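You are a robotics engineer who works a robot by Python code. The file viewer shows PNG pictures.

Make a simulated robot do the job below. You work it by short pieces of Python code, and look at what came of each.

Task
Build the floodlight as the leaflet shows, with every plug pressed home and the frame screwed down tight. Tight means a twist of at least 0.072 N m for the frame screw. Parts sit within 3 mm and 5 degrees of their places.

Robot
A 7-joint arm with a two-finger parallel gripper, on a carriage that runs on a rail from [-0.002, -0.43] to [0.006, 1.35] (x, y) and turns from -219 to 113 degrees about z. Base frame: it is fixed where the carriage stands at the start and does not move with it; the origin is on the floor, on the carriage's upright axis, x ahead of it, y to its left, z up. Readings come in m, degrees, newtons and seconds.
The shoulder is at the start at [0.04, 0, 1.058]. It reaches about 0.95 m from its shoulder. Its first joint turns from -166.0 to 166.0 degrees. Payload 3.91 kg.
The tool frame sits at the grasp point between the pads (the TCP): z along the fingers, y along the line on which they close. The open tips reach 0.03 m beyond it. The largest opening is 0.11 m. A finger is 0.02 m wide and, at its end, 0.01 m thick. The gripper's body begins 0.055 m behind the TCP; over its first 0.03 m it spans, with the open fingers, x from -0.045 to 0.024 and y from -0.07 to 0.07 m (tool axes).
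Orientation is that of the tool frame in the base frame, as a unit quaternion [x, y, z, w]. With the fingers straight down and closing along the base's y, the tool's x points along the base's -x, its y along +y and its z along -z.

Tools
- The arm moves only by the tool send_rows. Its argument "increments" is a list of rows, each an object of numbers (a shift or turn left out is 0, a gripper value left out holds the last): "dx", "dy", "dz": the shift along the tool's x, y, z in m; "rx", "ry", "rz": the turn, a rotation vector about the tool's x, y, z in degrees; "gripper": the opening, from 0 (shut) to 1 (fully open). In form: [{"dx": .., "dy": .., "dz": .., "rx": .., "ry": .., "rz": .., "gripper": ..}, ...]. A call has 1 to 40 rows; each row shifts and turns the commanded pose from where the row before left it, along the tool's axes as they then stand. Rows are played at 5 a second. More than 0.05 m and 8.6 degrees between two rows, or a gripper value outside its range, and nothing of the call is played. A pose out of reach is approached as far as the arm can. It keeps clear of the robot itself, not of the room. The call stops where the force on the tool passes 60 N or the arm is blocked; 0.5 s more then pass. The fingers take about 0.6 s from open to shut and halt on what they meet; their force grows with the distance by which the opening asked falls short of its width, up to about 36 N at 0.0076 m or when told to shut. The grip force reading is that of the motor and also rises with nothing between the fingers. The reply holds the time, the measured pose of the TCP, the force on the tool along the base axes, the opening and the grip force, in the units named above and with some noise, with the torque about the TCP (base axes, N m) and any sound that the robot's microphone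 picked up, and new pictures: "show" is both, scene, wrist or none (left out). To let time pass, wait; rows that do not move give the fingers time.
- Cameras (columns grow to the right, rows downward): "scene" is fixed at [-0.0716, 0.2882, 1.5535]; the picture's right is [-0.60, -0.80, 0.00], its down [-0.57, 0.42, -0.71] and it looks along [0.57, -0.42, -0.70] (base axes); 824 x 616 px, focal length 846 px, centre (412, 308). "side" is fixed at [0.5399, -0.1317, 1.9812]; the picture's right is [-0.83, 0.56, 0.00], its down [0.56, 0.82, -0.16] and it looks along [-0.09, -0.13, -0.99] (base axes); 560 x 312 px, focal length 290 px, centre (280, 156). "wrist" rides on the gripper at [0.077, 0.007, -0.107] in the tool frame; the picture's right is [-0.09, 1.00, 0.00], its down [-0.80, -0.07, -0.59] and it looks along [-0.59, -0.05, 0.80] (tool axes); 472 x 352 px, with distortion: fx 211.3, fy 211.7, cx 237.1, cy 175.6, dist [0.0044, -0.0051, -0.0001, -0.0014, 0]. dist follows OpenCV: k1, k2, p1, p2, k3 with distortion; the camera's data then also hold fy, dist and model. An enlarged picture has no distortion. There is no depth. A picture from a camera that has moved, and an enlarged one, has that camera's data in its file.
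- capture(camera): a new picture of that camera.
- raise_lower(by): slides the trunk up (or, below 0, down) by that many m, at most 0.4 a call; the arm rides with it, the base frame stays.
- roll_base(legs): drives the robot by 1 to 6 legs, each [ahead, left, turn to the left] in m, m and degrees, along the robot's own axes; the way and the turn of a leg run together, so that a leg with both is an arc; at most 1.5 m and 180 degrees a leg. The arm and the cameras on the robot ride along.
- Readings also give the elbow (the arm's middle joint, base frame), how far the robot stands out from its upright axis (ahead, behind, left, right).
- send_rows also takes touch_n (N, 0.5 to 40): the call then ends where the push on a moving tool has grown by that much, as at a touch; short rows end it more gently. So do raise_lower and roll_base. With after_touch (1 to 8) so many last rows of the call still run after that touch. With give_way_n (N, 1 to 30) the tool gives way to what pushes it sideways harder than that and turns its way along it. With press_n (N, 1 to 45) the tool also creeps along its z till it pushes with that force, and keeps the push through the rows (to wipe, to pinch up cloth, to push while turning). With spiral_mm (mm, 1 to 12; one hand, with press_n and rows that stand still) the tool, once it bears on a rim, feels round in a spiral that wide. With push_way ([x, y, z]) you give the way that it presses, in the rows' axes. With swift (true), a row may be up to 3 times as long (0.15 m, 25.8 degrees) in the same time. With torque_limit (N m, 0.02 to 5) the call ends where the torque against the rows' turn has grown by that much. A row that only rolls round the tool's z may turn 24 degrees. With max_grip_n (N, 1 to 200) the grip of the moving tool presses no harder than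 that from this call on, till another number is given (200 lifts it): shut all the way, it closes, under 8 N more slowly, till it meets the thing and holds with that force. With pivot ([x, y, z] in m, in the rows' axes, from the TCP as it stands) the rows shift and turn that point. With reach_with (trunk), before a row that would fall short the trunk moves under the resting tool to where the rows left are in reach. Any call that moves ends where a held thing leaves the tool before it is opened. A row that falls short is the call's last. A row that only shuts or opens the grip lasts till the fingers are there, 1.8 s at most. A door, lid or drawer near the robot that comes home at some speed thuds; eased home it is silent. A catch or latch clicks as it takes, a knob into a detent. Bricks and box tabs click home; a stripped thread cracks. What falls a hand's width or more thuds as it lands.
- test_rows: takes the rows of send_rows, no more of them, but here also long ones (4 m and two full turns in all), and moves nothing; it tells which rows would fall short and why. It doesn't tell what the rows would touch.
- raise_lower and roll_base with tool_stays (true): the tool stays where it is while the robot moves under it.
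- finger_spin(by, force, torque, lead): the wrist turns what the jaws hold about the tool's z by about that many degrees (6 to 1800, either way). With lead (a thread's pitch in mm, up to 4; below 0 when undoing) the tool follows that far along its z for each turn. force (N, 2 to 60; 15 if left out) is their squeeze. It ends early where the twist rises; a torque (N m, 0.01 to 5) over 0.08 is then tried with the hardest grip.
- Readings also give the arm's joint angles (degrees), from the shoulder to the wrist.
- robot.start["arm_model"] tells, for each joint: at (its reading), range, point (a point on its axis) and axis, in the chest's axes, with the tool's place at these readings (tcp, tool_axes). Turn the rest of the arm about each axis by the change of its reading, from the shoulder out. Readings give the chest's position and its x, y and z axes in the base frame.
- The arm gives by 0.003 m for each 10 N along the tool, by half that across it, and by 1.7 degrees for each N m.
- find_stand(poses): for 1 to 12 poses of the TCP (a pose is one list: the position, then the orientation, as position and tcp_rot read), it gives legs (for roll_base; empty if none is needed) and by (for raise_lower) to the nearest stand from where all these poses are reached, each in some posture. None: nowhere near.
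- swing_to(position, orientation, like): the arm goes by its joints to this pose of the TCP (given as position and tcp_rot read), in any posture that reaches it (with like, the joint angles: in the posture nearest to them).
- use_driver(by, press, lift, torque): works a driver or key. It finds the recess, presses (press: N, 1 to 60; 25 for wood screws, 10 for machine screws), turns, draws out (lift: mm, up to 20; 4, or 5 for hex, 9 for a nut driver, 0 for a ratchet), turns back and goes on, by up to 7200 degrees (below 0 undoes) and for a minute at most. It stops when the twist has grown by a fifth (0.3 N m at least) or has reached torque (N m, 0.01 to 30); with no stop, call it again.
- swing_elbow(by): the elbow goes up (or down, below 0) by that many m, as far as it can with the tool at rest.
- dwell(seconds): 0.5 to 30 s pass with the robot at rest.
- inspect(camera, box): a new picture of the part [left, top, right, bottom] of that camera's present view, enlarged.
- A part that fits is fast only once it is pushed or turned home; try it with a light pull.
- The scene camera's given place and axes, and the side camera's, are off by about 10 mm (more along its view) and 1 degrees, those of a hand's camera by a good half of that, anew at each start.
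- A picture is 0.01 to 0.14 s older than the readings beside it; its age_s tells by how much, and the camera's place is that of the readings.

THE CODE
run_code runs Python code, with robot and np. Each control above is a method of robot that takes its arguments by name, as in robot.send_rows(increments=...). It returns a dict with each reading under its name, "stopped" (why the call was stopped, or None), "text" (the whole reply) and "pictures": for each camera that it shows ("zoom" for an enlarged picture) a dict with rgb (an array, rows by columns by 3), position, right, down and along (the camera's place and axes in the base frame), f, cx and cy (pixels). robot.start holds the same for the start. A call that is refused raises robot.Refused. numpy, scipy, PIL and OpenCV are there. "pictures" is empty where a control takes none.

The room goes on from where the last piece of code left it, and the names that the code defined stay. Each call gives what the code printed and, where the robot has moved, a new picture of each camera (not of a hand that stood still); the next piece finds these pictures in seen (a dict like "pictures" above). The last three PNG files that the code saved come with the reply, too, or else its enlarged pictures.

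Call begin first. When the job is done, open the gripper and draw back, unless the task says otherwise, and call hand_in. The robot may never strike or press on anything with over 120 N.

Request:
begin()

```text
The code runs in /workdir/runs/start0.
time: 0.0
position: [0.1776, -0.4034, 1.113]
tcp_rot: [0.0, 1.0, 0.0, 0.0]
ft_force: [-0.3, -0.3, 0.7]
moment: [-0.05, -0.01, -0.01]
grip_width: 0.1099
finger_force: 0.1
joint angles: [35.2, 8.4, -39.4, 107.5, 5.8, 66.0, -76.7]
elbow: [0.0955, -0.0674, 1.4284]
trunk travel left (down, up): [-0.503, 0.087]
robot x, y, heading: [-0.0019, 0.0009, 0.2]
stands out: [0.225, 0.209, 1.561, 0.64]
chest position: [0.0002, 0.0004, 1.0575]
chest axes: [[1.0, 0.0, 0.0], [0.0, 1.0, 0.0], [0.0, 0.0, 1.0]]
at 0 s; pictures: scene, wrist, side
```

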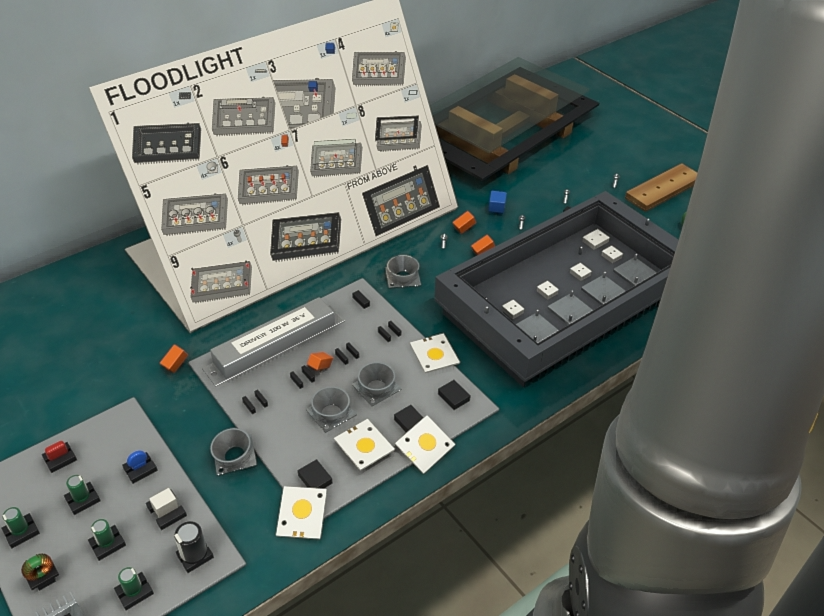

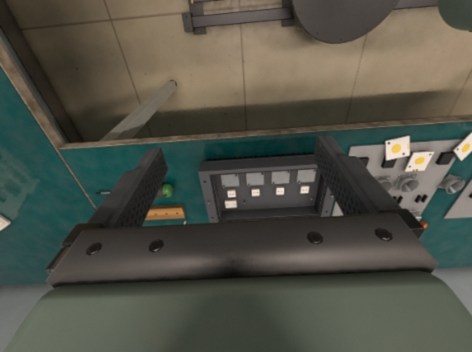

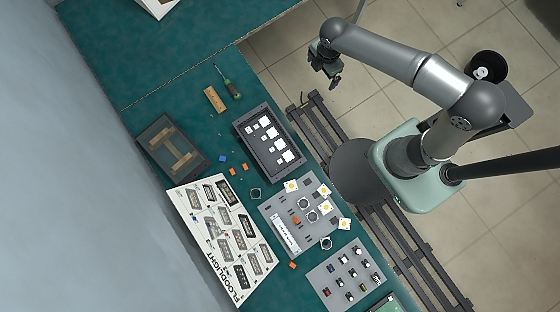

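```python
import numpy as np, cv2
from PIL import Image
print(robot.start.keys())
for k,v in robot.start.items():
    if k not in('pictures','text'): print(k,v)
for k,v in robot.start['pictures'].items():
    print(k,{a:b for a,b in v.items() if a!='rgb'})
def zoom(cam,box,name=None):
    r=robot.inspect(camera=cam,box=box)
    p=r['pictures']['zoom']
    if name: Image.fromarray(p['rgb']).save(name)
    return p
p=zoom('scene',[85,0,465,335],'a.png'); print(p['rgb'].shape,{a:b for a,b in p.items() if a!='rgb'})
```

```text
dict_keys(['stopped', 'text', 'time', 'position', 'tcp_rot', 'ft_force', 'moment', 'grip_width', 'finger_force', 'joint angles', 'elbow', 'trunk travel left (down, up)', 'robot x, y, heading', 'stands out', 'chest position', 'chest axes', 'pictures', 'arm_model'])
stopped None
time 0.0
position [0.1776, -0.4034, 1.113]
tcp_rot [0.0, 1.0, 0.0, 0.0]
ft_force [-0.3, -0.3, 0.7]
moment [-0.05, -0.01, -0.01]
grip_width 0.1099
finger_force 0.1
joint angles [35.2, 8.4, -39.4, 107.5, 5.8, 66.0, -76.7]
elbow [0.0955, -0.0674, 1.4284]
trunk travel left (down, up) [-0.503, 0.087]
robot x, y, heading [-0.0019, 0.0009, 0.2]
stands out [0.225, 0.209, 1.561, 0.64]
chest position [0.0002, 0.0004, 1.0575]
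chest axes [[1.0, 0.0, 0.0], [0.0, 1.0, 0.0], [0.0, 0.0, 1.0]]
arm_model {'at': [35.23, 8.44, -39.37, 107.54, 5.85, 66.01, -76.68], 'range': [[-164.0, 164.0], [-84.0, 118.0], [-147.0, 147.0], [2.0, 147.0], [-164.0, 164.0], [-115.0, 115.0], [-172.0, 172.0]], 'point': [[0.04, 0.0, -0.16], [0.04, 0.0, 0.0], [0.0537, -0.0097, 0.1128], [0.0954, -0.0685, 0.3716], [0.1269, -0.1849, 0.3591], [0.1784, -0.4025, 0.2596], [0.1784, -0.4025, 0.1896]], 'axis': [[0.0, 0.0, -1.0], [0.5769, 0.8168, 0.0], [0.12, -0.0847, 0.9892], [0.9585, 0.2695, -0.0932], [0.2105, -0.8891, -0.4064], [0.9731, 0.2304, 0.0], [0.0, -0.0002, -1.0]], 'slides': [False, False, False, False, False, False, False], 'tcp': [0.1784, -0.4026, 0.0546], 'tool_axes': [[-1.0, 0.0, 0.0], [0.0, 1.0, -0.0002], [0.0, -0.0002, -1.0]]}
scene {'position': array([-0.0716,  0.2882,  1.5535]), 'right': array([-0.5972, -0.8021,  0.    ]), 'down': array([-0.5655,  0.421 , -0.7092]), 'along': array([ 0.5688, -0.4235, -0.705 ]), 'f': 846.2, 'cx': 412.0, 'cy': 308.0, 'age_s': 0.043}
wrist {'position': array([ 0.1015, -0.3956,  1.2184]), 'right': array([ 8.690e-02,  9.962e-01, -1.000e-04]), 'down': array([ 0.8012, -0.0697,  0.5943]), 'along': array([ 0.5921, -0.0518, -0.8042]), 'f': 211.3, 'cx': 237.1, 'cy': 175.6, 'fy': 211.7, 'dist': array([ 0.0044, -0.0051, -0.0001, -0.0014,  0.    ]), 'model': 'radial', 'age_s': 0.026}
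side {'position': array([ 0.5399, -0.1317,  1.9812]), 'right': array([-0.8269,  0.5623,  0.    ]), 'down': array([ 0.5554,  0.8168, -0.156 ]), 'along': array([-0.0877, -0.129 , -0.9878]), 'f': 290.3, 'cx': 280.0, 'cy': 156.0, 'age_s': 0.05}
(616, 824, 3) {'position': array([-0.0716,  0.2882,  1.5535]), 'right': array([-0.5972, -0.8021,  0.    ]), 'down': array([-0.5655,  0.421 , -0.7092]), 'along': array([ 0.5688, -0.4235, -0.705 ]), 'f': 1556.0, 'cx': 663.9, 'cy': 566.4, 'age_s': 0.043}
at 0 s; pictures: a.png
```

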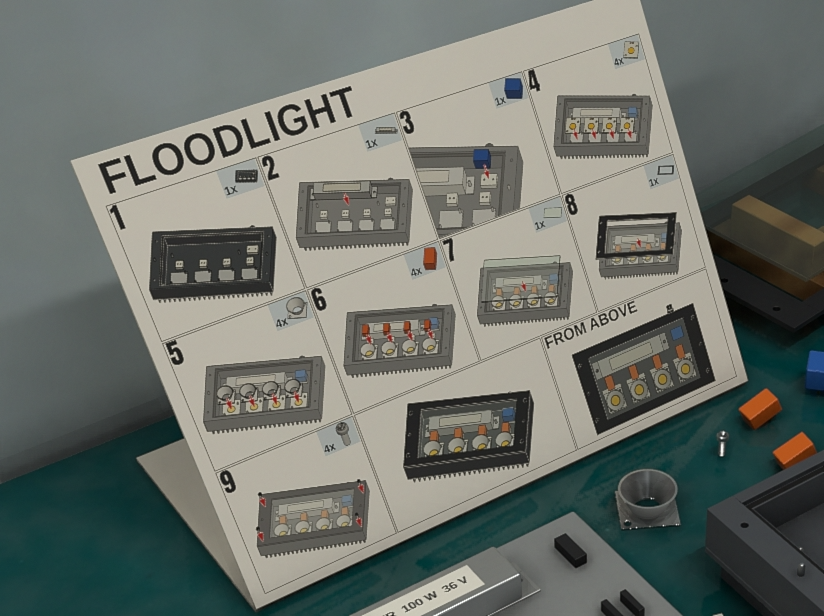

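```python
zoom('scene',[105,60,275,190],'a.png');zoom('scene',[260,10,430,140],'b.png');zoom('scene',[135,130,305,260],'c.png');
```

```text
at 0 s; pictures: a.png, b.png, c.png
```

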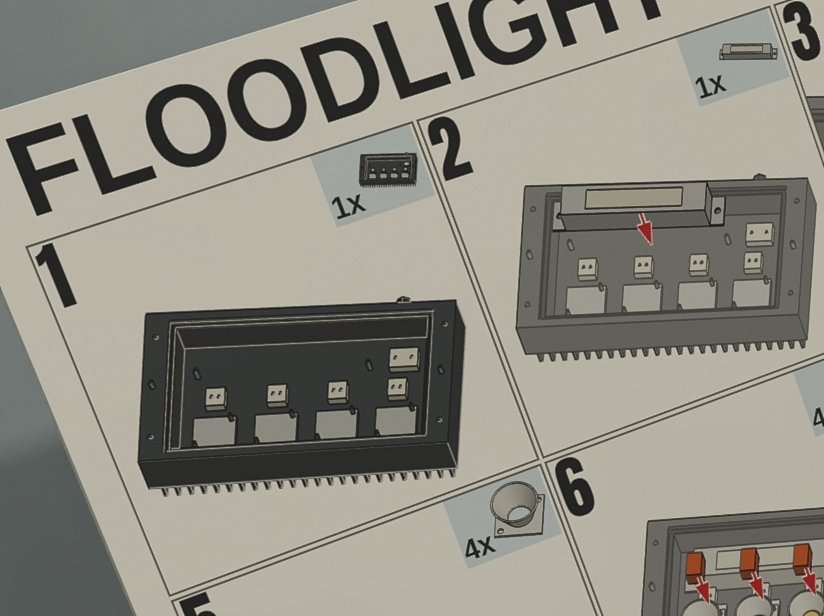

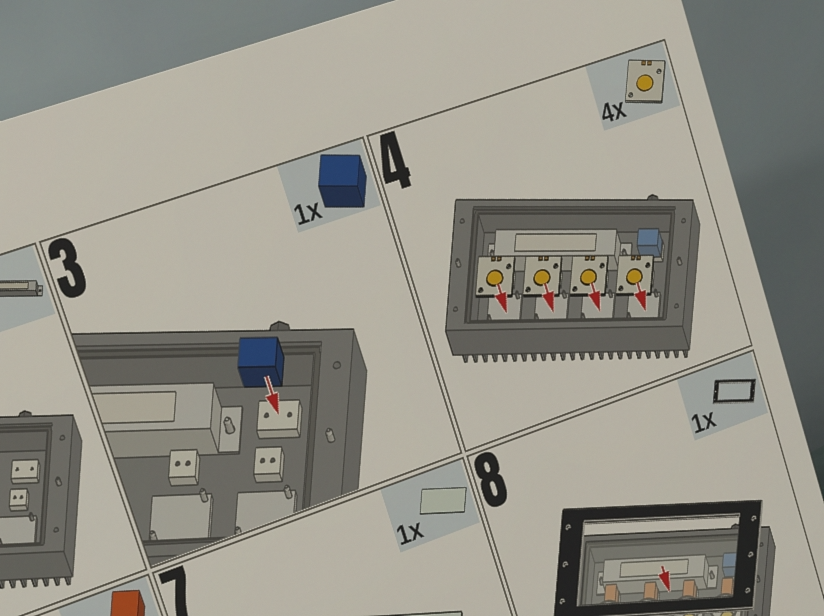

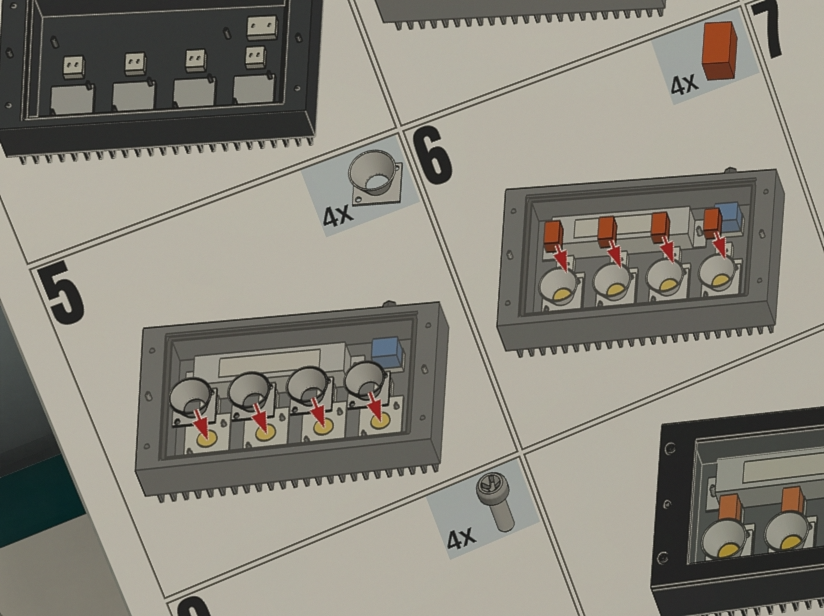

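```python
zoom('scene',[290,80,440,190],'a.png');zoom('scene',[335,150,465,247],'b.png');zoom('scene',[165,195,355,330],'c.png');
```

```text
at 0 s; pictures: a.png, b.png, c.png
```

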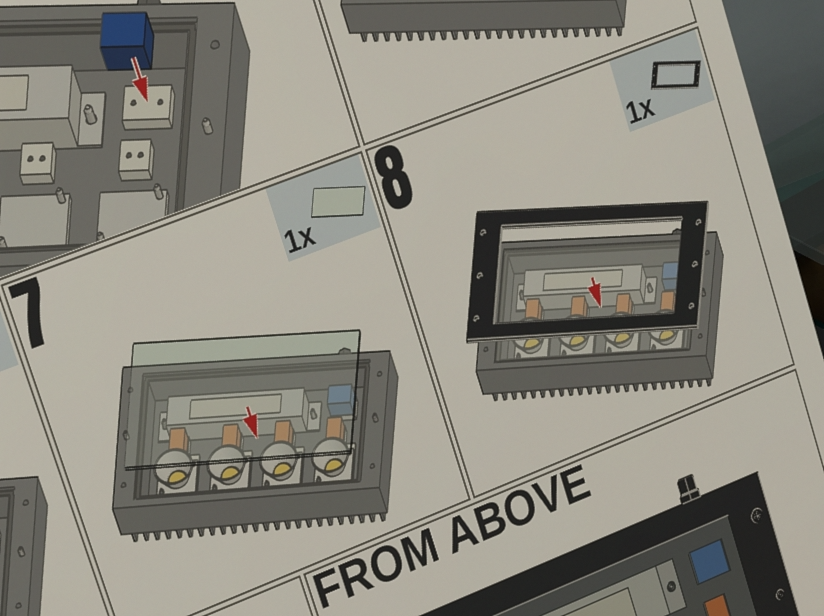

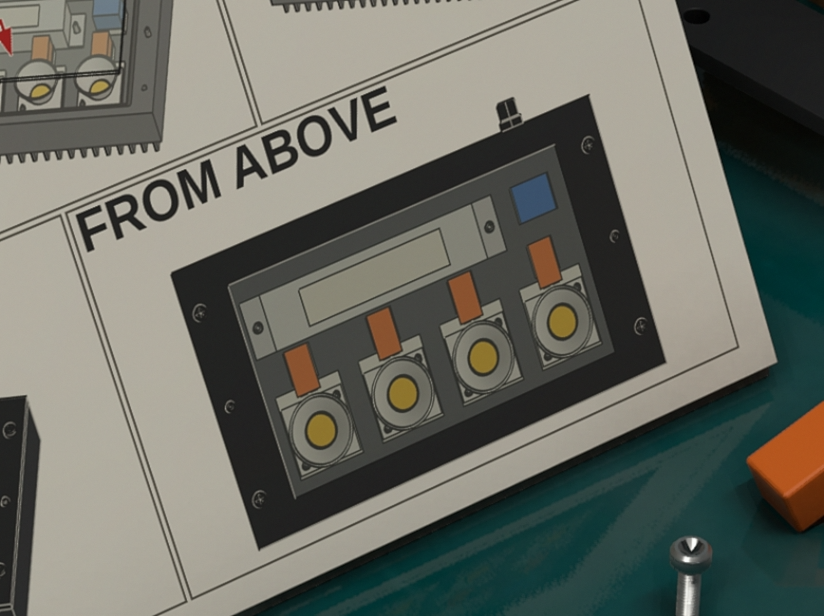

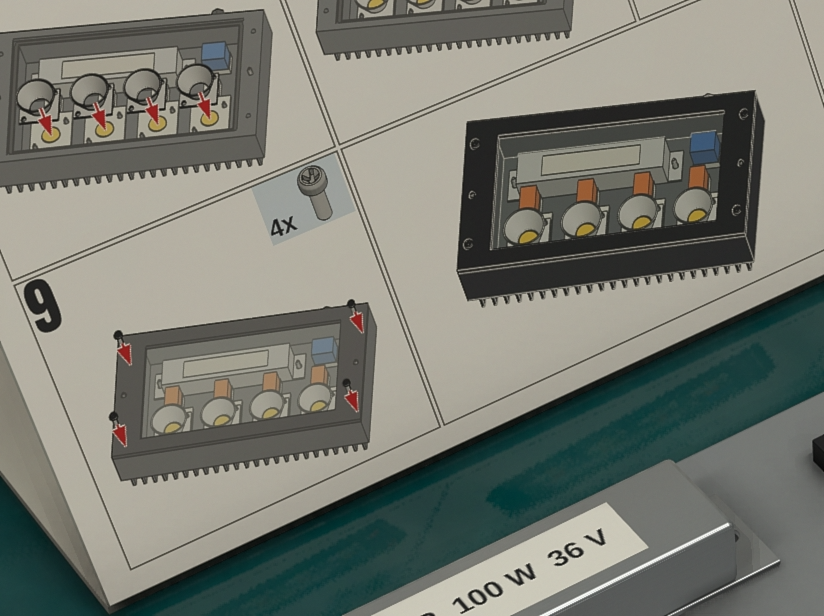

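```python
zoom('scene',[420,170,700,390],'a.png');zoom('scene',[150,250,510,550],'b.png');zoom('scene',[420,40,700,260],'c.png');
```

```text
at 0 s; pictures: a.png, b.png, c.png
```

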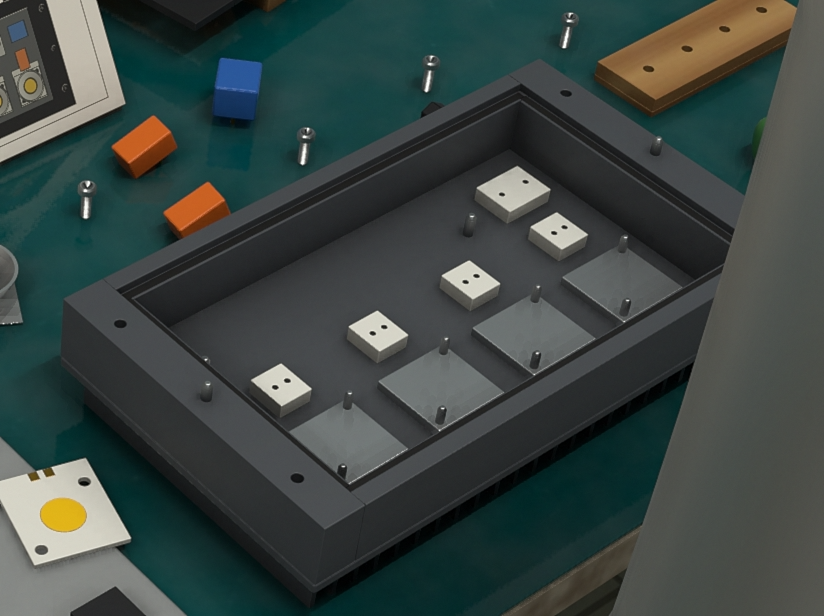

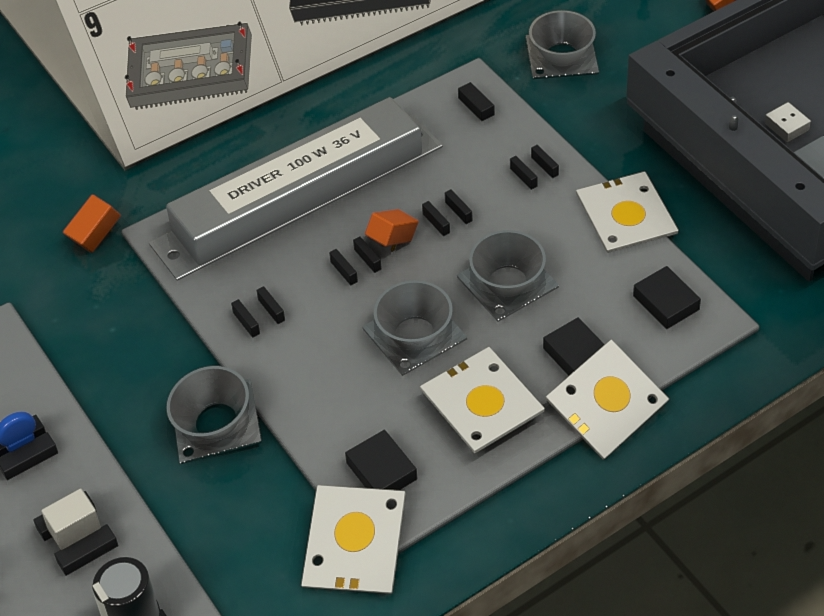

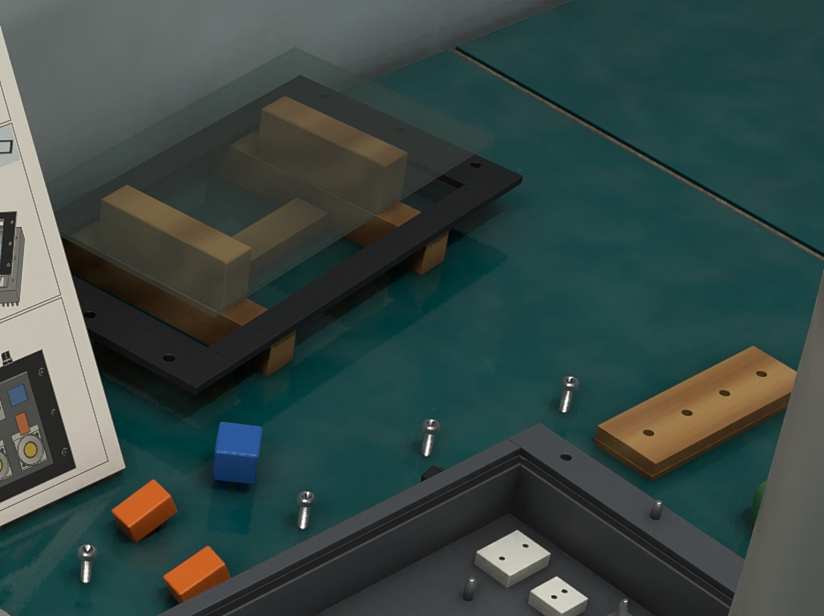

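```python
zoom('side',[120,40,340,200],'a.png');zoom('side',[220,140,380,290],'b.png');zoom('side',[180,50,320,180],'c.png');
```

```text
at 0 s; pictures: a.png, b.png, c.png
```

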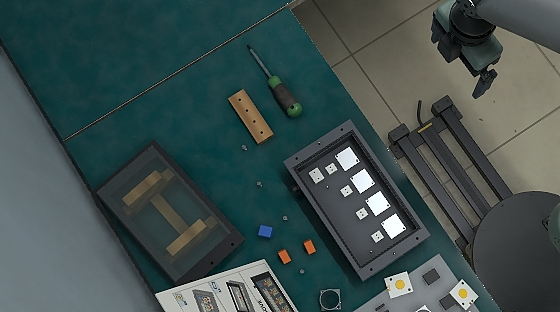

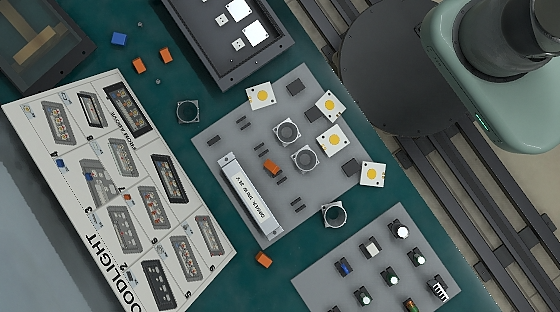

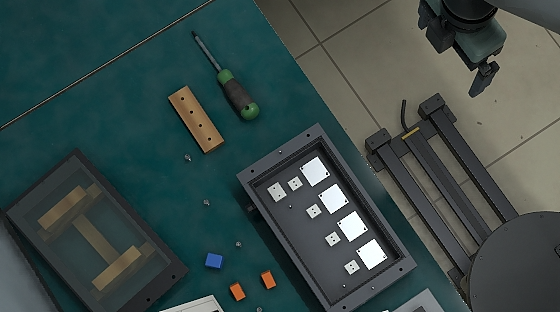

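```python
from scipy.spatial.transform import Rotation as Rot
S0=robot.start['pictures']
def ray(p,u,v):
    if 'dist' in p and p['dist'] is not None:
        K=np.array([[p['f'],0,p['cx']],[0,p.get('fy',p['f']),p['cy']],[0,0,1]])
        x,y=cv2.undistortPoints(np.array([[[u,v]]],float),K,np.array(p['dist'],float))[0,0]
    else:
        x,y=(u-p['cx'])/p['f'],(v-p['cy'])/p.get('fy',p['f'])
    d=x*np.array(p['right'])+y*np.array(p['down'])+np.array(p['along'])
    return np.array(p['position']),d/np.linalg.norm(d)
def tri(rays):
    A=np.zeros((3,3));b=np.zeros(3)
    for o,d in rays:
        M=np.eye(3)-np.outer(d,d);A+=M;b+=M@o
    X=np.linalg.solve(A,b)
    return X,[round(float(np.linalg.norm(np.cross(X-o,d))),4) for o,d in rays]
def onz(p,u,v,z):
    o,d=ray(p,u,v);return o+d*(z-o[2])/d[2]
np.set_printoptions(precision=4,suppress=True,linewidth=160)
for n,a,b in [('blue',(497,201),(222.7,158.5)),('led',(435,353),(291,186)),('led2',(302,508),(344,223)),('or',(174,358),(292,264)),('hcorner',(527,363),(306,160)),('screw',(616,176),(216,135)),('wood',(662,183),(215,100))]:
    print(n,tri([ray(S0['scene'],*a),ray(S0['side'],*b)]))
zoom('scene',[425,175,545,265],'a.png');zoom('scene',[280,330,420,435],'b.png');zoom('scene',[260,400,470,550],'c.png');
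```

```text
blue (array([ 0.6404, -0.4053,  0.7949]), [0.0071, 0.0071])
led (array([ 0.469 , -0.1556,  0.7813]), [0.0048, 0.0048])
led2 (array([0.3773, 0.0887, 0.7834]), [0.0066, 0.0066])
or (array([0.6409, 0.1031, 0.7903]), [0.01, 0.01])
hcorner (array([ 0.3632, -0.2064,  0.8247]), [0.0051, 0.0051])
screw (array([ 0.582 , -0.5281,  0.8172]), [0.0328, 0.0328])
wood (array([ 0.5322, -0.64  ,  0.7883]), [0.0067, 0.0067])
at 0 s; pictures: a.png, b.png, c.png
```

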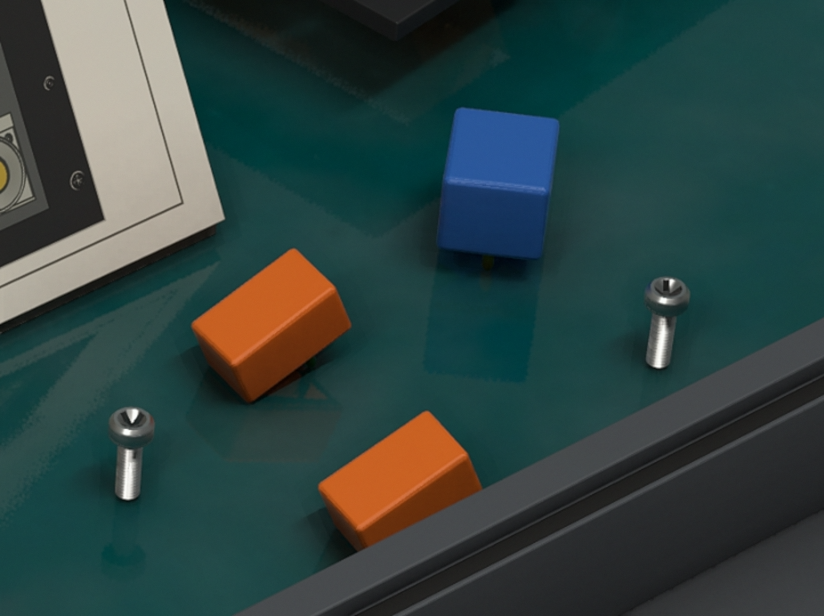

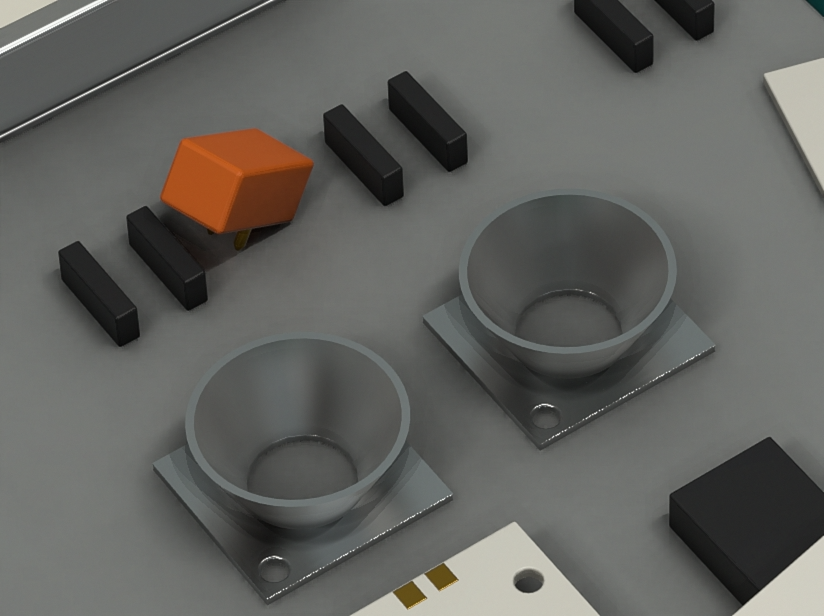

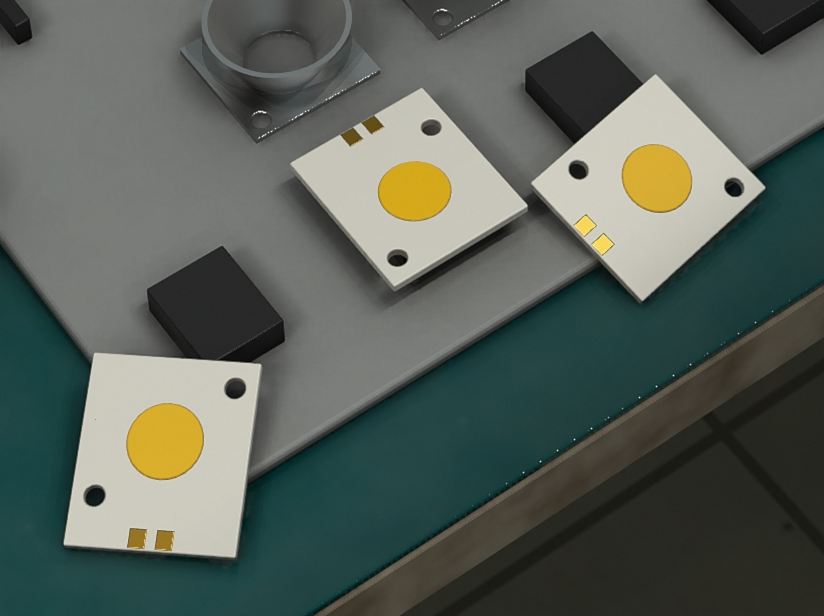

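```python
import pickle, time
R0=np.diag([-1.,1,-1])
def Rz(a): return Rot.from_euler('z',a,degrees=True).as_matrix()
def Rx(a): return Rot.from_euler('x',a,degrees=True).as_matrix()
def Ry(a): return Rot.from_euler('y',a,degrees=True).as_matrix()
def RV(v): return Rot.from_rotvec(np.array(v,float),degrees=True).as_matrix()
def rv(R): return Rot.from_matrix(R).as_rotvec(degrees=True)
def down(yaw=0): return Rz(yaw)@R0
last=robot.start
def pose(r=None):
    r=r or last
    return np.array(r['position'],float),Rot.from_quat(r['tcp_rot']).as_matrix()
def upd(r):
    global last
    last=r; return r
def brief(r=None):
    r=r or last
    p,R=pose(r)
    print('t',r['time'],'p',p,'rv',rv(R@R0.T).round(2),'F',r['ft_force'],'M',r['moment'],'w',r['grip_width'],'gf',r['finger_force'],'q',r['joint angles'],'stop',r['stopped'], {k:r[k] for k in r if 'sound' in k or 'hear' in k})
r=upd(robot.roll_base(legs=[[0,-0.3,0]])); print(r['text'])
ps=[]
for i in range(6):
    r=upd(robot.dwell(seconds=0.5)); brief()
print(r['text'])
c=robot.capture(camera='wrist'); print(c.keys(), c['text'])
```

```text
time: 2.2
position: [0.177, -0.7001, 1.1137]
tcp_rot: [0.0, 1.0, 0.0, 0.0]
ft_force: [0.0, 0.6, -0.2]
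moment: [0.01, 0.0, 0.0]
grip_width: 0.1099
finger_force: 0.0
joint angles: [35.2, 8.4, -39.4, 107.5, 5.8, 66.0, -76.7]
elbow: [0.0974, -0.3666, 1.4294]
trunk travel left (down, up): [-0.503, 0.087]
robot x, y, heading: [-0.0033, -0.2993, -0.0]
stands out: [0.225, 0.209, 1.859, 0.473]
chest position: [-0.0013, -0.2981, 1.0583]
chest axes: [[1.0, 0.0, 0.0001], [0.0, 1.0, 0.0001], [-0.0001, -0.0001, 1.0]]
t 2.8 p [ 0.1772 -0.7006  1.1137] rv [0. 0. 0.] F [0.3, 0.2, -0.4] M [0.02, -0.01, -0.04] w 0.1099 gf 0.0 q [35.2, 8.4, -39.4, 107.5, 5.8, 66.0, -76.7] stop None {}
t 3.3 p [ 0.1764 -0.7018  1.112 ] rv [0. 0. 0.] F [-0.4, -0.3, -0.2] M [0.03, -0.02, 0.0] w 0.1099 gf 0.1 q [35.2, 8.4, -39.4, 107.5, 5.8, 66.0, -76.7] stop None {}
t 3.8 p [ 0.1764 -0.7018  1.112 ] rv [0. 0. 0.] F [0.1, -0.4, 1.4] M [0.0, 0.01, 0.01] w 0.1099 gf 0.1 q [35.2, 8.4, -39.4, 107.5, 5.8, 66.0, -76.7] stop None {}
t 4.3 p [ 0.1764 -0.7018  1.112 ] rv [0. 0. 0.] F [-0.1, -0.5, 0.8] M [0.02, 0.0, -0.03] w 0.1099 gf 0.1 q [35.2, 8.4, -39.4, 107.5, 5.8, 66.0, -76.7] stop None {}
t 4.8 p [ 0.1764 -0.7018  1.112 ] rv [0. 0. 0.] F [-0.6, 0.4, -0.3] M [0.03, -0.01, 0.0] w 0.1099 gf 0.1 q [35.2, 8.4, -39.4, 107.5, 5.8, 66.0, -76.7] stop None {}
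t 5.3 p [ 0.1764 -0.7018  1.112 ] rv [0. 0. 0.] F [0.0, -0.8, -0.6] M [-0.01, 0.01, 0.04] w 0.1099 gf 0.0 q [35.2, 8.4, -39.4, 107.5, 5.8, 66.0, -76.7] stop None {}
time: 5.3
position: [0.1764, -0.7018, 1.112]
tcp_rot: [0.0, 1.0, 0.0, 0.0]
ft_force: [0.0, -0.8, -0.6]
mean force: [-0.1, 0.19, -0.24]
moment: [-0.01, 0.01, 0.04]
grip_width: 0.1099
finger_force: 0.0
joint angles: [35.2, 8.4, -39.4, 107.5, 5.8, 66.0, -76.7]
elbow: [0.0974, -0.3666, 1.4294]
trunk travel left (down, up): [-0.503, 0.087]
robot x, y, heading: [-0.0011, -0.2978, 0.1]
stands out: [0.225, 0.209, 1.859, 0.473]
chest position: [-0.001, -0.2982, 1.0587]
chest axes: [[1.0, 0.0, 0.0], [0.0, 1.0, 0.0], [0.0, 0.0, 1.0]]
dict_keys(['stopped', 'text', 'taken', 'pictures']) taken
at 5 s; pictures: scene, wrist, side
```

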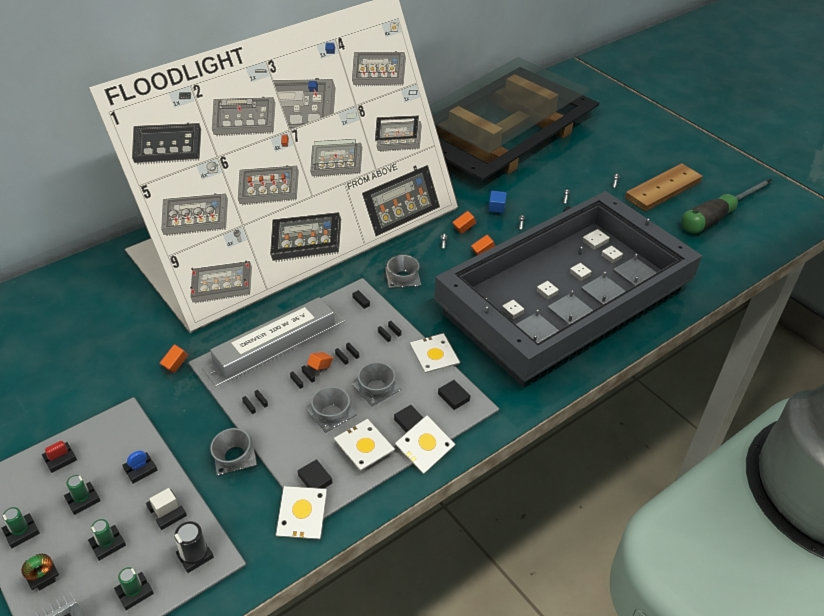

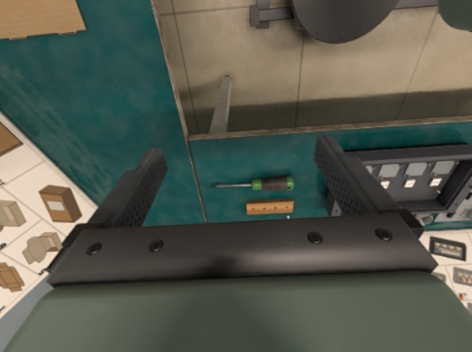

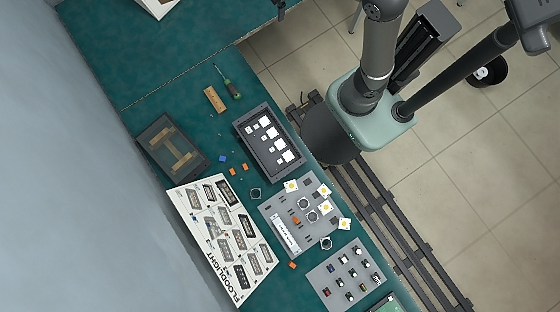

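```python
def mosaic(cam,box,Z=6):
    # sharp enlarged picture of box, stitched; returns a picture dict
    W,H={'scene':(824,616),'side':(560,312),'wrist':(472,352)}[cam]
    tw,th=W/Z,H/Z
    l,t,r_,b=box
    nx=int(np.ceil((r_-l)/(tw*0.97)));ny=int(np.ceil((b-t)/(th*0.97)))
    out=None
    for j in range(ny):
        for i in range(nx):
            x0=min(l+i*tw*0.97,W-tw);y0=min(t+j*th*0.97,H-th)
            p=robot.inspect(camera=cam,box=[x0,y0,x0+tw,y0+th])['pictures']['zoom']
            if out is None:
                out=dict(p); out['rgb']=np.zeros((int((b-t)*Z),int((r_-l)*Z),3),np.uint8)
                print({a:b_ for a,b_ in p.items() if a!='rgb'})
            s=out['f']/p['f']
            M=np.array([[s,0,out['cx']-s*p['cx']],[0,s,out['cy']-s*p['cy']]])
            sz=out['rgb'].shape[1::-1]
            w=cv2.warpAffine(p['rgb'],M,sz,flags=cv2.INTER_LINEAR); m=cv2.warpAffine(np.full(p['rgb'].shape[:2],255,np.uint8),M,sz)
            out['rgb'][m==255]=w[m==255]
    return out
t0=time.time()
MS=mosaic('scene',[150,50,780,550]); print(time.time()-t0, MS['rgb'].shape)
Image.fromarray(MS['rgb']).save('/workdir/MS.png')
pickle.dump(MS,open('/workdir/MS.pkl','wb'))
def rows_to(p0,Ra,p1,Rb,step=0.04,ang=7.5,grip=None,n=None):
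    d=np.array(p1)-np.array(p0); w=rv(Ra.T@Rb)
    n=n or max(1,int(np.ceil(max(np.linalg.norm(d)/step,np.linalg.norm(w)/ang)-1e-9)))
    rows=[];R=Ra.copy()
    for i in range(n):
        s=R.T@d/n
        row=dict(dx=float(s[0]),dy=float(s[1]),dz=float(s[2]),rx=float(w[0]/n),ry=float(w[1]/n),rz=float(w[2]/n))
        if grip is not None: row['gripper']=float(grip)
        rows.append(row); R=R@RV(w/n)
    return rows
p,R=pose()
print(robot.test_rows(increments=rows_to(p,R,[0.45,-0.37,1.02],down(0)))['text'])
zoom('scene',[660,160,790,250],'a.png');
```

```text
{'position': array([-0.0716,  0.2882,  1.5535]), 'right': array([-0.5972, -0.8021,  0.    ]), 'down': array([-0.5655,  0.421 , -0.7092]), 'along': array([ 0.5688, -0.4235, -0.705 ]), 'f': 5075.7, 'cx': 1571.7, 'cy': 1547.5, 'age_s': 0.026}
50.439818382263184 (3000, 3780, 3)
every row is in reach
at 5 s; pictures: scene, wrist, side, a.png
```

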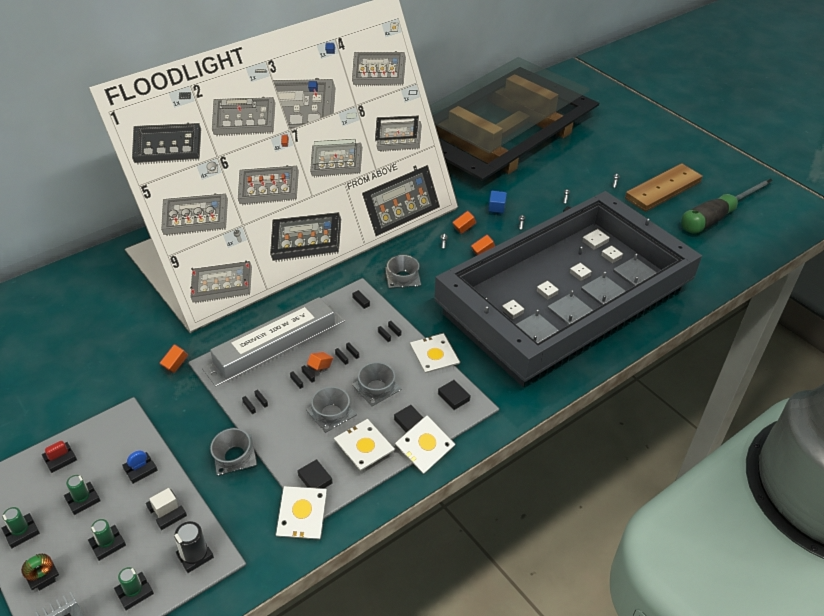

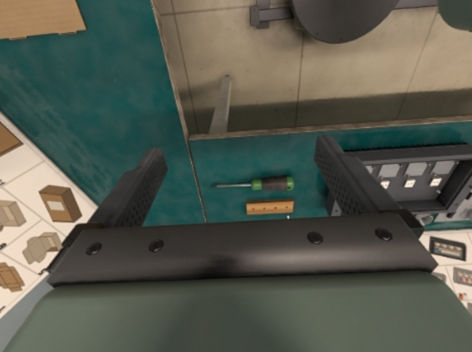

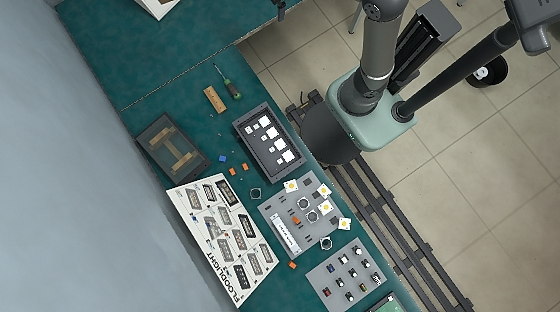

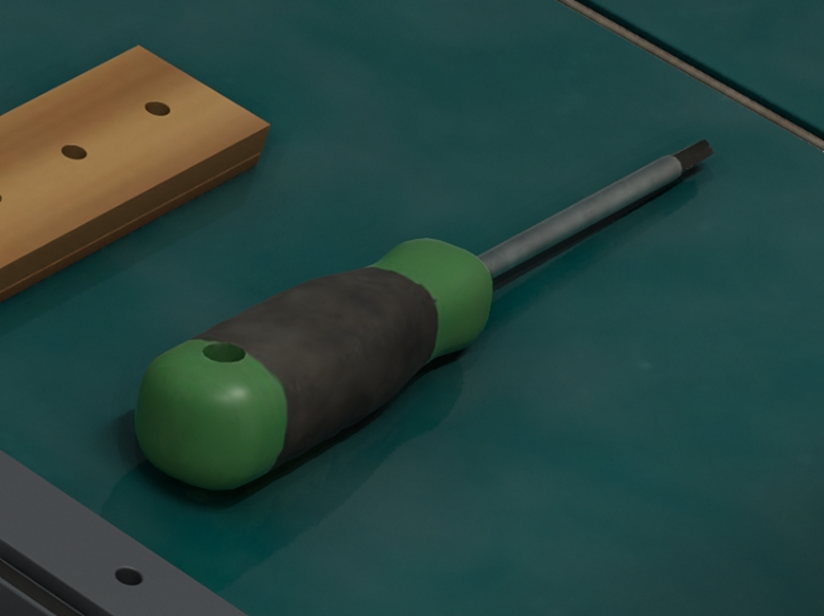

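```python
CMD=[np.array([0.1768,-0.7011,1.113]),R0.copy()]   # my track of the commanded pose
def send(rows,**kw):
    r=upd(robot.send_rows(increments=rows,**kw))
    if r['stopped'] is None and not any(k in kw for k in('press_n','give_way_n','spiral_mm','pivot')):
        p,R=CMD
        for w in rows:
            p=p+R@np.array([w.get('dx',0),w.get('dy',0),w.get('dz',0)]);R=R@RV([w.get('rx',0),w.get('ry',0),w.get('rz',0)])
        CMD[:]=[p,R]
    else:
        CMD[:]=list(pose(r))
    return r
def go(p=None,R=None,step=0.04,ang=7.5,grip=None,n=None,quiet=False,**kw):
    p=CMD[0] if p is None else np.array(p,float); R=CMD[1] if R is None else R
    rows=rows_to(CMD[0],CMD[1],p,R,step,ang,grip,n)
    for i in range(0,len(rows),40):
        r=send(rows[i:i+40],**kw)
        if r['stopped']: break
    if not quiet:
        brief(); pm,Rm=pose(); print('   err mm',((pm-p)*1000).round(1),'deg',rv(Rm@R.T).round(2))
    return r
go([0.45,-0.37,1.02],down(0));print(last['text'])
```

```text
t 8.0 p [ 0.449  -0.3691  1.0225] rv [-0.11  0.11 -0.11] F [0.7, 0.1, 0.3] M [0.01, -0.01, 0.05] w 0.1099 gf 0.0 q [0.1, 11.7, -10.7, 117.4, 2.7, 51.2, -12.2] stop None {}
   err mm [-1.   0.9  2.5] deg [-0.11  0.11 -0.11]
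time: 8.0
position: [0.449, -0.3691, 1.0225]
tcp_rot: [0.001, 1.0, -0.001, -0.001]
ft_force: [0.7, 0.1, 0.3]
moment: [0.01, -0.01, 0.05]
grip_width: 0.1099
finger_force: 0.0
joint angles: [0.1, 11.7, -10.7, 117.4, 2.7, 51.2, -12.2]
elbow: [0.1524, -0.3071, 1.4247]
joints allow a turn about the tool's z of: [240.0, -170.0]
trunk travel left (down, up): [-0.503, 0.087]
robot x, y, heading: [-0.0011, -0.2978, 0.1]
stands out: [0.503, 0.209, 1.859, 0.342]
chest position: [-0.0013, -0.2983, 1.0588]
chest axes: [[1.0, 0.0, 0.0002], [0.0, 1.0, 0.0002], [-0.0002, -0.0002, 1.0]]
at 8 s; pictures: scene, wrist, side
```

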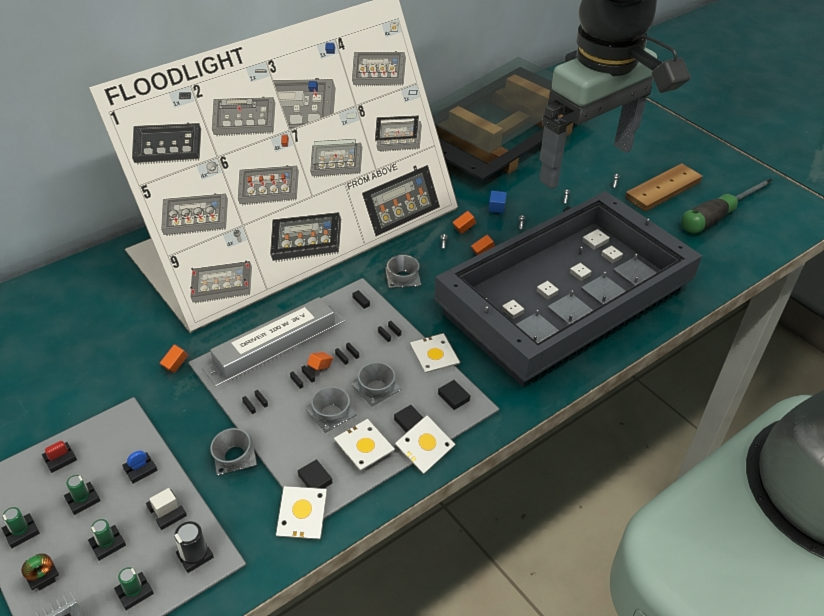

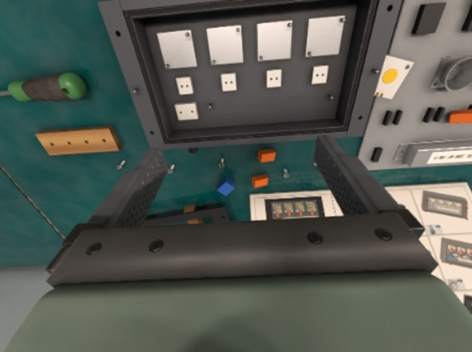

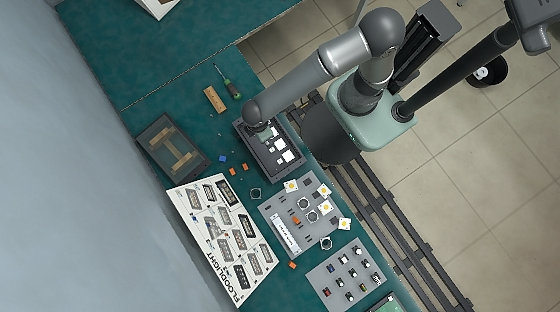

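```python
VIEWS=[]
def snap(box=None,name=None,cam='wrist'):
    if box is None: p=robot.capture(camera=cam)['pictures'][cam]
    else: p=robot.inspect(camera=cam,box=[float(b) for b in box])['pictures']['zoom']
    p=dict(p); p['cam']=cam; p['meas']=pose(); p['cmd']=(CMD[0].copy(),CMD[1].copy()); p['q']=np.array(last['joint angles']); p['chest']=np.array(last['chest position'])
    p['id']=len(VIEWS); VIEWS.append(p)
    if name: Image.fromarray(p['rgb']).save(name)
    return p
def camR(p): 
    M=np.array([p['right'],p['down'],p['along']]).T
    U,_,Vt=np.linalg.svd(M); return U@Vt
v=snap([140,0,380,179],'a.png')
print({a:b for a,b in v.items() if a!='rgb'})
pm,Rm=v['meas']; print(Rm.T@(v['position']-pm)); print(Rm.T@camR(v))
p=S0['wrist']; pm,Rm=pose(robot.start); print(Rm.T@(p['position']-pm)); print(Rm.T@camR(p))
v=snap([160,60,250,127],'b.png')
```

```text
{'position': array([ 0.3732, -0.363 ,  1.1269]), 'right': array([ 0.0883,  0.9961, -0.0037]), 'down': array([ 0.8022, -0.0689,  0.5931]), 'along': array([ 0.5904, -0.0554, -0.8052]), 'f': 413.6, 'cx': 190.0, 'cy': 344.1, 'age_s': 0.044, 'cam': 'wrist', 'meas': (array([ 0.449 , -0.3691,  1.0225]), array([[-1.   ,  0.002, -0.002],
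       [ 0.002,  1.   , -0.002],
       [ 0.002, -0.002, -1.   ]])), 'cmd': (array([ 0.45, -0.37,  1.02]), array([[-1.,  0.,  0.],
       [ 0.,  1.,  0.],
       [ 0.,  0., -1.]])), 'q': array([  0.1,  11.7, -10.7, 117.4,   2.7,  51.2, -12.2]), 'chest': array([-0.0013, -0.2983,  1.0588]), 'id': 0}
[ 0.076   0.0057 -0.1043]
[[-0.0863 -0.8012 -0.5922]
 [ 0.9963 -0.0685 -0.0526]
 [ 0.0016 -0.5945  0.8041]]
[ 0.0761  0.0078 -0.1054]
[[-0.0869 -0.8012 -0.5921]
 [ 0.9962 -0.0698 -0.0518]
 [ 0.0002 -0.5943  0.8042]]
at 8 s; pictures: a.png, b.png
```

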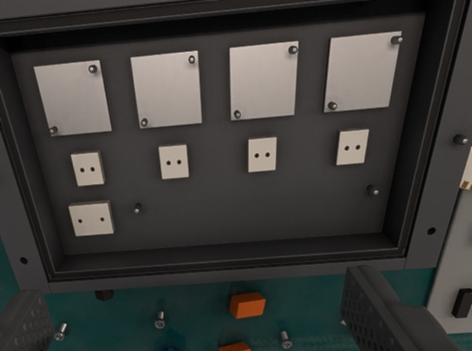

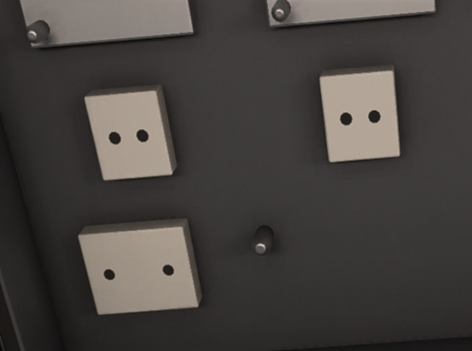

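```python
def proj(p,X):
    X=np.atleast_2d(X); c=(X-np.array(p['position']))@camR(p)
    return np.stack([p['f']*c[:,0]/c[:,2]+p['cx'],p.get('fy',p['f'])*c[:,1]/c[:,2]+p['cy']],1)
def sc(u,v): # from the zoom [420,170,700,390] of the scene
    s=616/220; return (560+(u-412)/s,280+(v-308)/s)
v=VIEWS[0]
hw=[(82.5,169),(93.5,168),(168,162),(179.5,161),(257,155),(268.5,154),(347,148),(358,147),(80,221),(102,219)]
hs=[(565,227),(553,233),(476,276),(465,282),(384,327),(373,333),(287,381),(275,387),(525,182),(502,194)]
H0=[]
for a,b in zip(hw,hs):
    X,e=tri([ray(v,*a),ray(S0['scene'],*sc(*b))]);H0.append(X);print(X,e)
H0=np.array(H0)
MR=R0.T@camR(S0['wrist']); MP=np.array([0.0771,0.0066,-0.1064])
def wristcam():
    p,R=CMD; Rc=R@MR
    return dict(position=p+R@MP,right=Rc[:,0],down=Rc[:,1],along=Rc[:,2],f=211.3,cx=237.1,cy=175.6)
def boxfor(X,margin=8,cam=None,minw=79):
    W,H=(472,352) if cam is None else (824,616)
    uv=proj(wristcam() if cam is None else cam,X)
    lo,hi=uv.min(0)-margin,uv.max(0)+margin
    c=(lo+hi)/2; w=max(hi[0]-lo[0],(hi[1]-lo[1])*W/H,minw); w=min(w,W); h=w*H/W
    l=np.clip(c[0]-w/2,0,W-w);t=np.clip(c[1]-h/2,0,H-h)
    return [l,t,l+w,t+h]
CAL=[]
C=H0.mean(0)
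def lookpose(X,R,dist=0.2,up=15):
    # TCP place that puts X 'up' degrees above the middle of the hand picture
    Rc=R@MR; d=Rc@np.array([0,-np.sin(np.radians(up)),np.cos(np.radians(up))])
    return np.array(X)-d*dist-R@MP
plan=[(down(0),0.26,20),(down(35),0.26,20),(down(70),0.27,20),(down(100),0.27,18),(down(45)@Ry(-20),0.25,15),(down(0)@Ry(-25),0.25,15)]
for R,d,u in plan:
    p=lookpose(C,R,d,u); print(p)
```

```text
[ 0.4477 -0.4449  0.8092] [0.0071, 0.0071]
[ 0.4478 -0.4367  0.8094] [0.0072, 0.0072]
[ 0.4475 -0.3832  0.8103] [0.006, 0.006]
[ 0.4472 -0.3751  0.8113] [0.0057, 0.0057]
[ 0.4465 -0.3209  0.8137] [0.0045, 0.0045]
[ 0.446  -0.3132  0.8148] [0.0042, 0.0042]
[ 0.4459 -0.2599  0.8163] [0.0033, 0.0033]
[ 0.4457 -0.2526  0.8169] [0.0033, 0.0033]
[ 0.4876 -0.459   0.8025] [0.0066, 0.0066]
[ 0.4866 -0.441   0.8044] [0.0061, 0.0061]
[ 0.4585 -0.3688  0.9538]
[ 0.458  -0.3667  0.9538]
[ 0.4551 -0.3678  0.9634]
[ 0.4554 -0.3768  0.9606]
[ 0.414  -0.4075  0.9247]
[ 0.3888 -0.3673  0.9194]
at 8 s; pictures: none, as the robot has not moved
```

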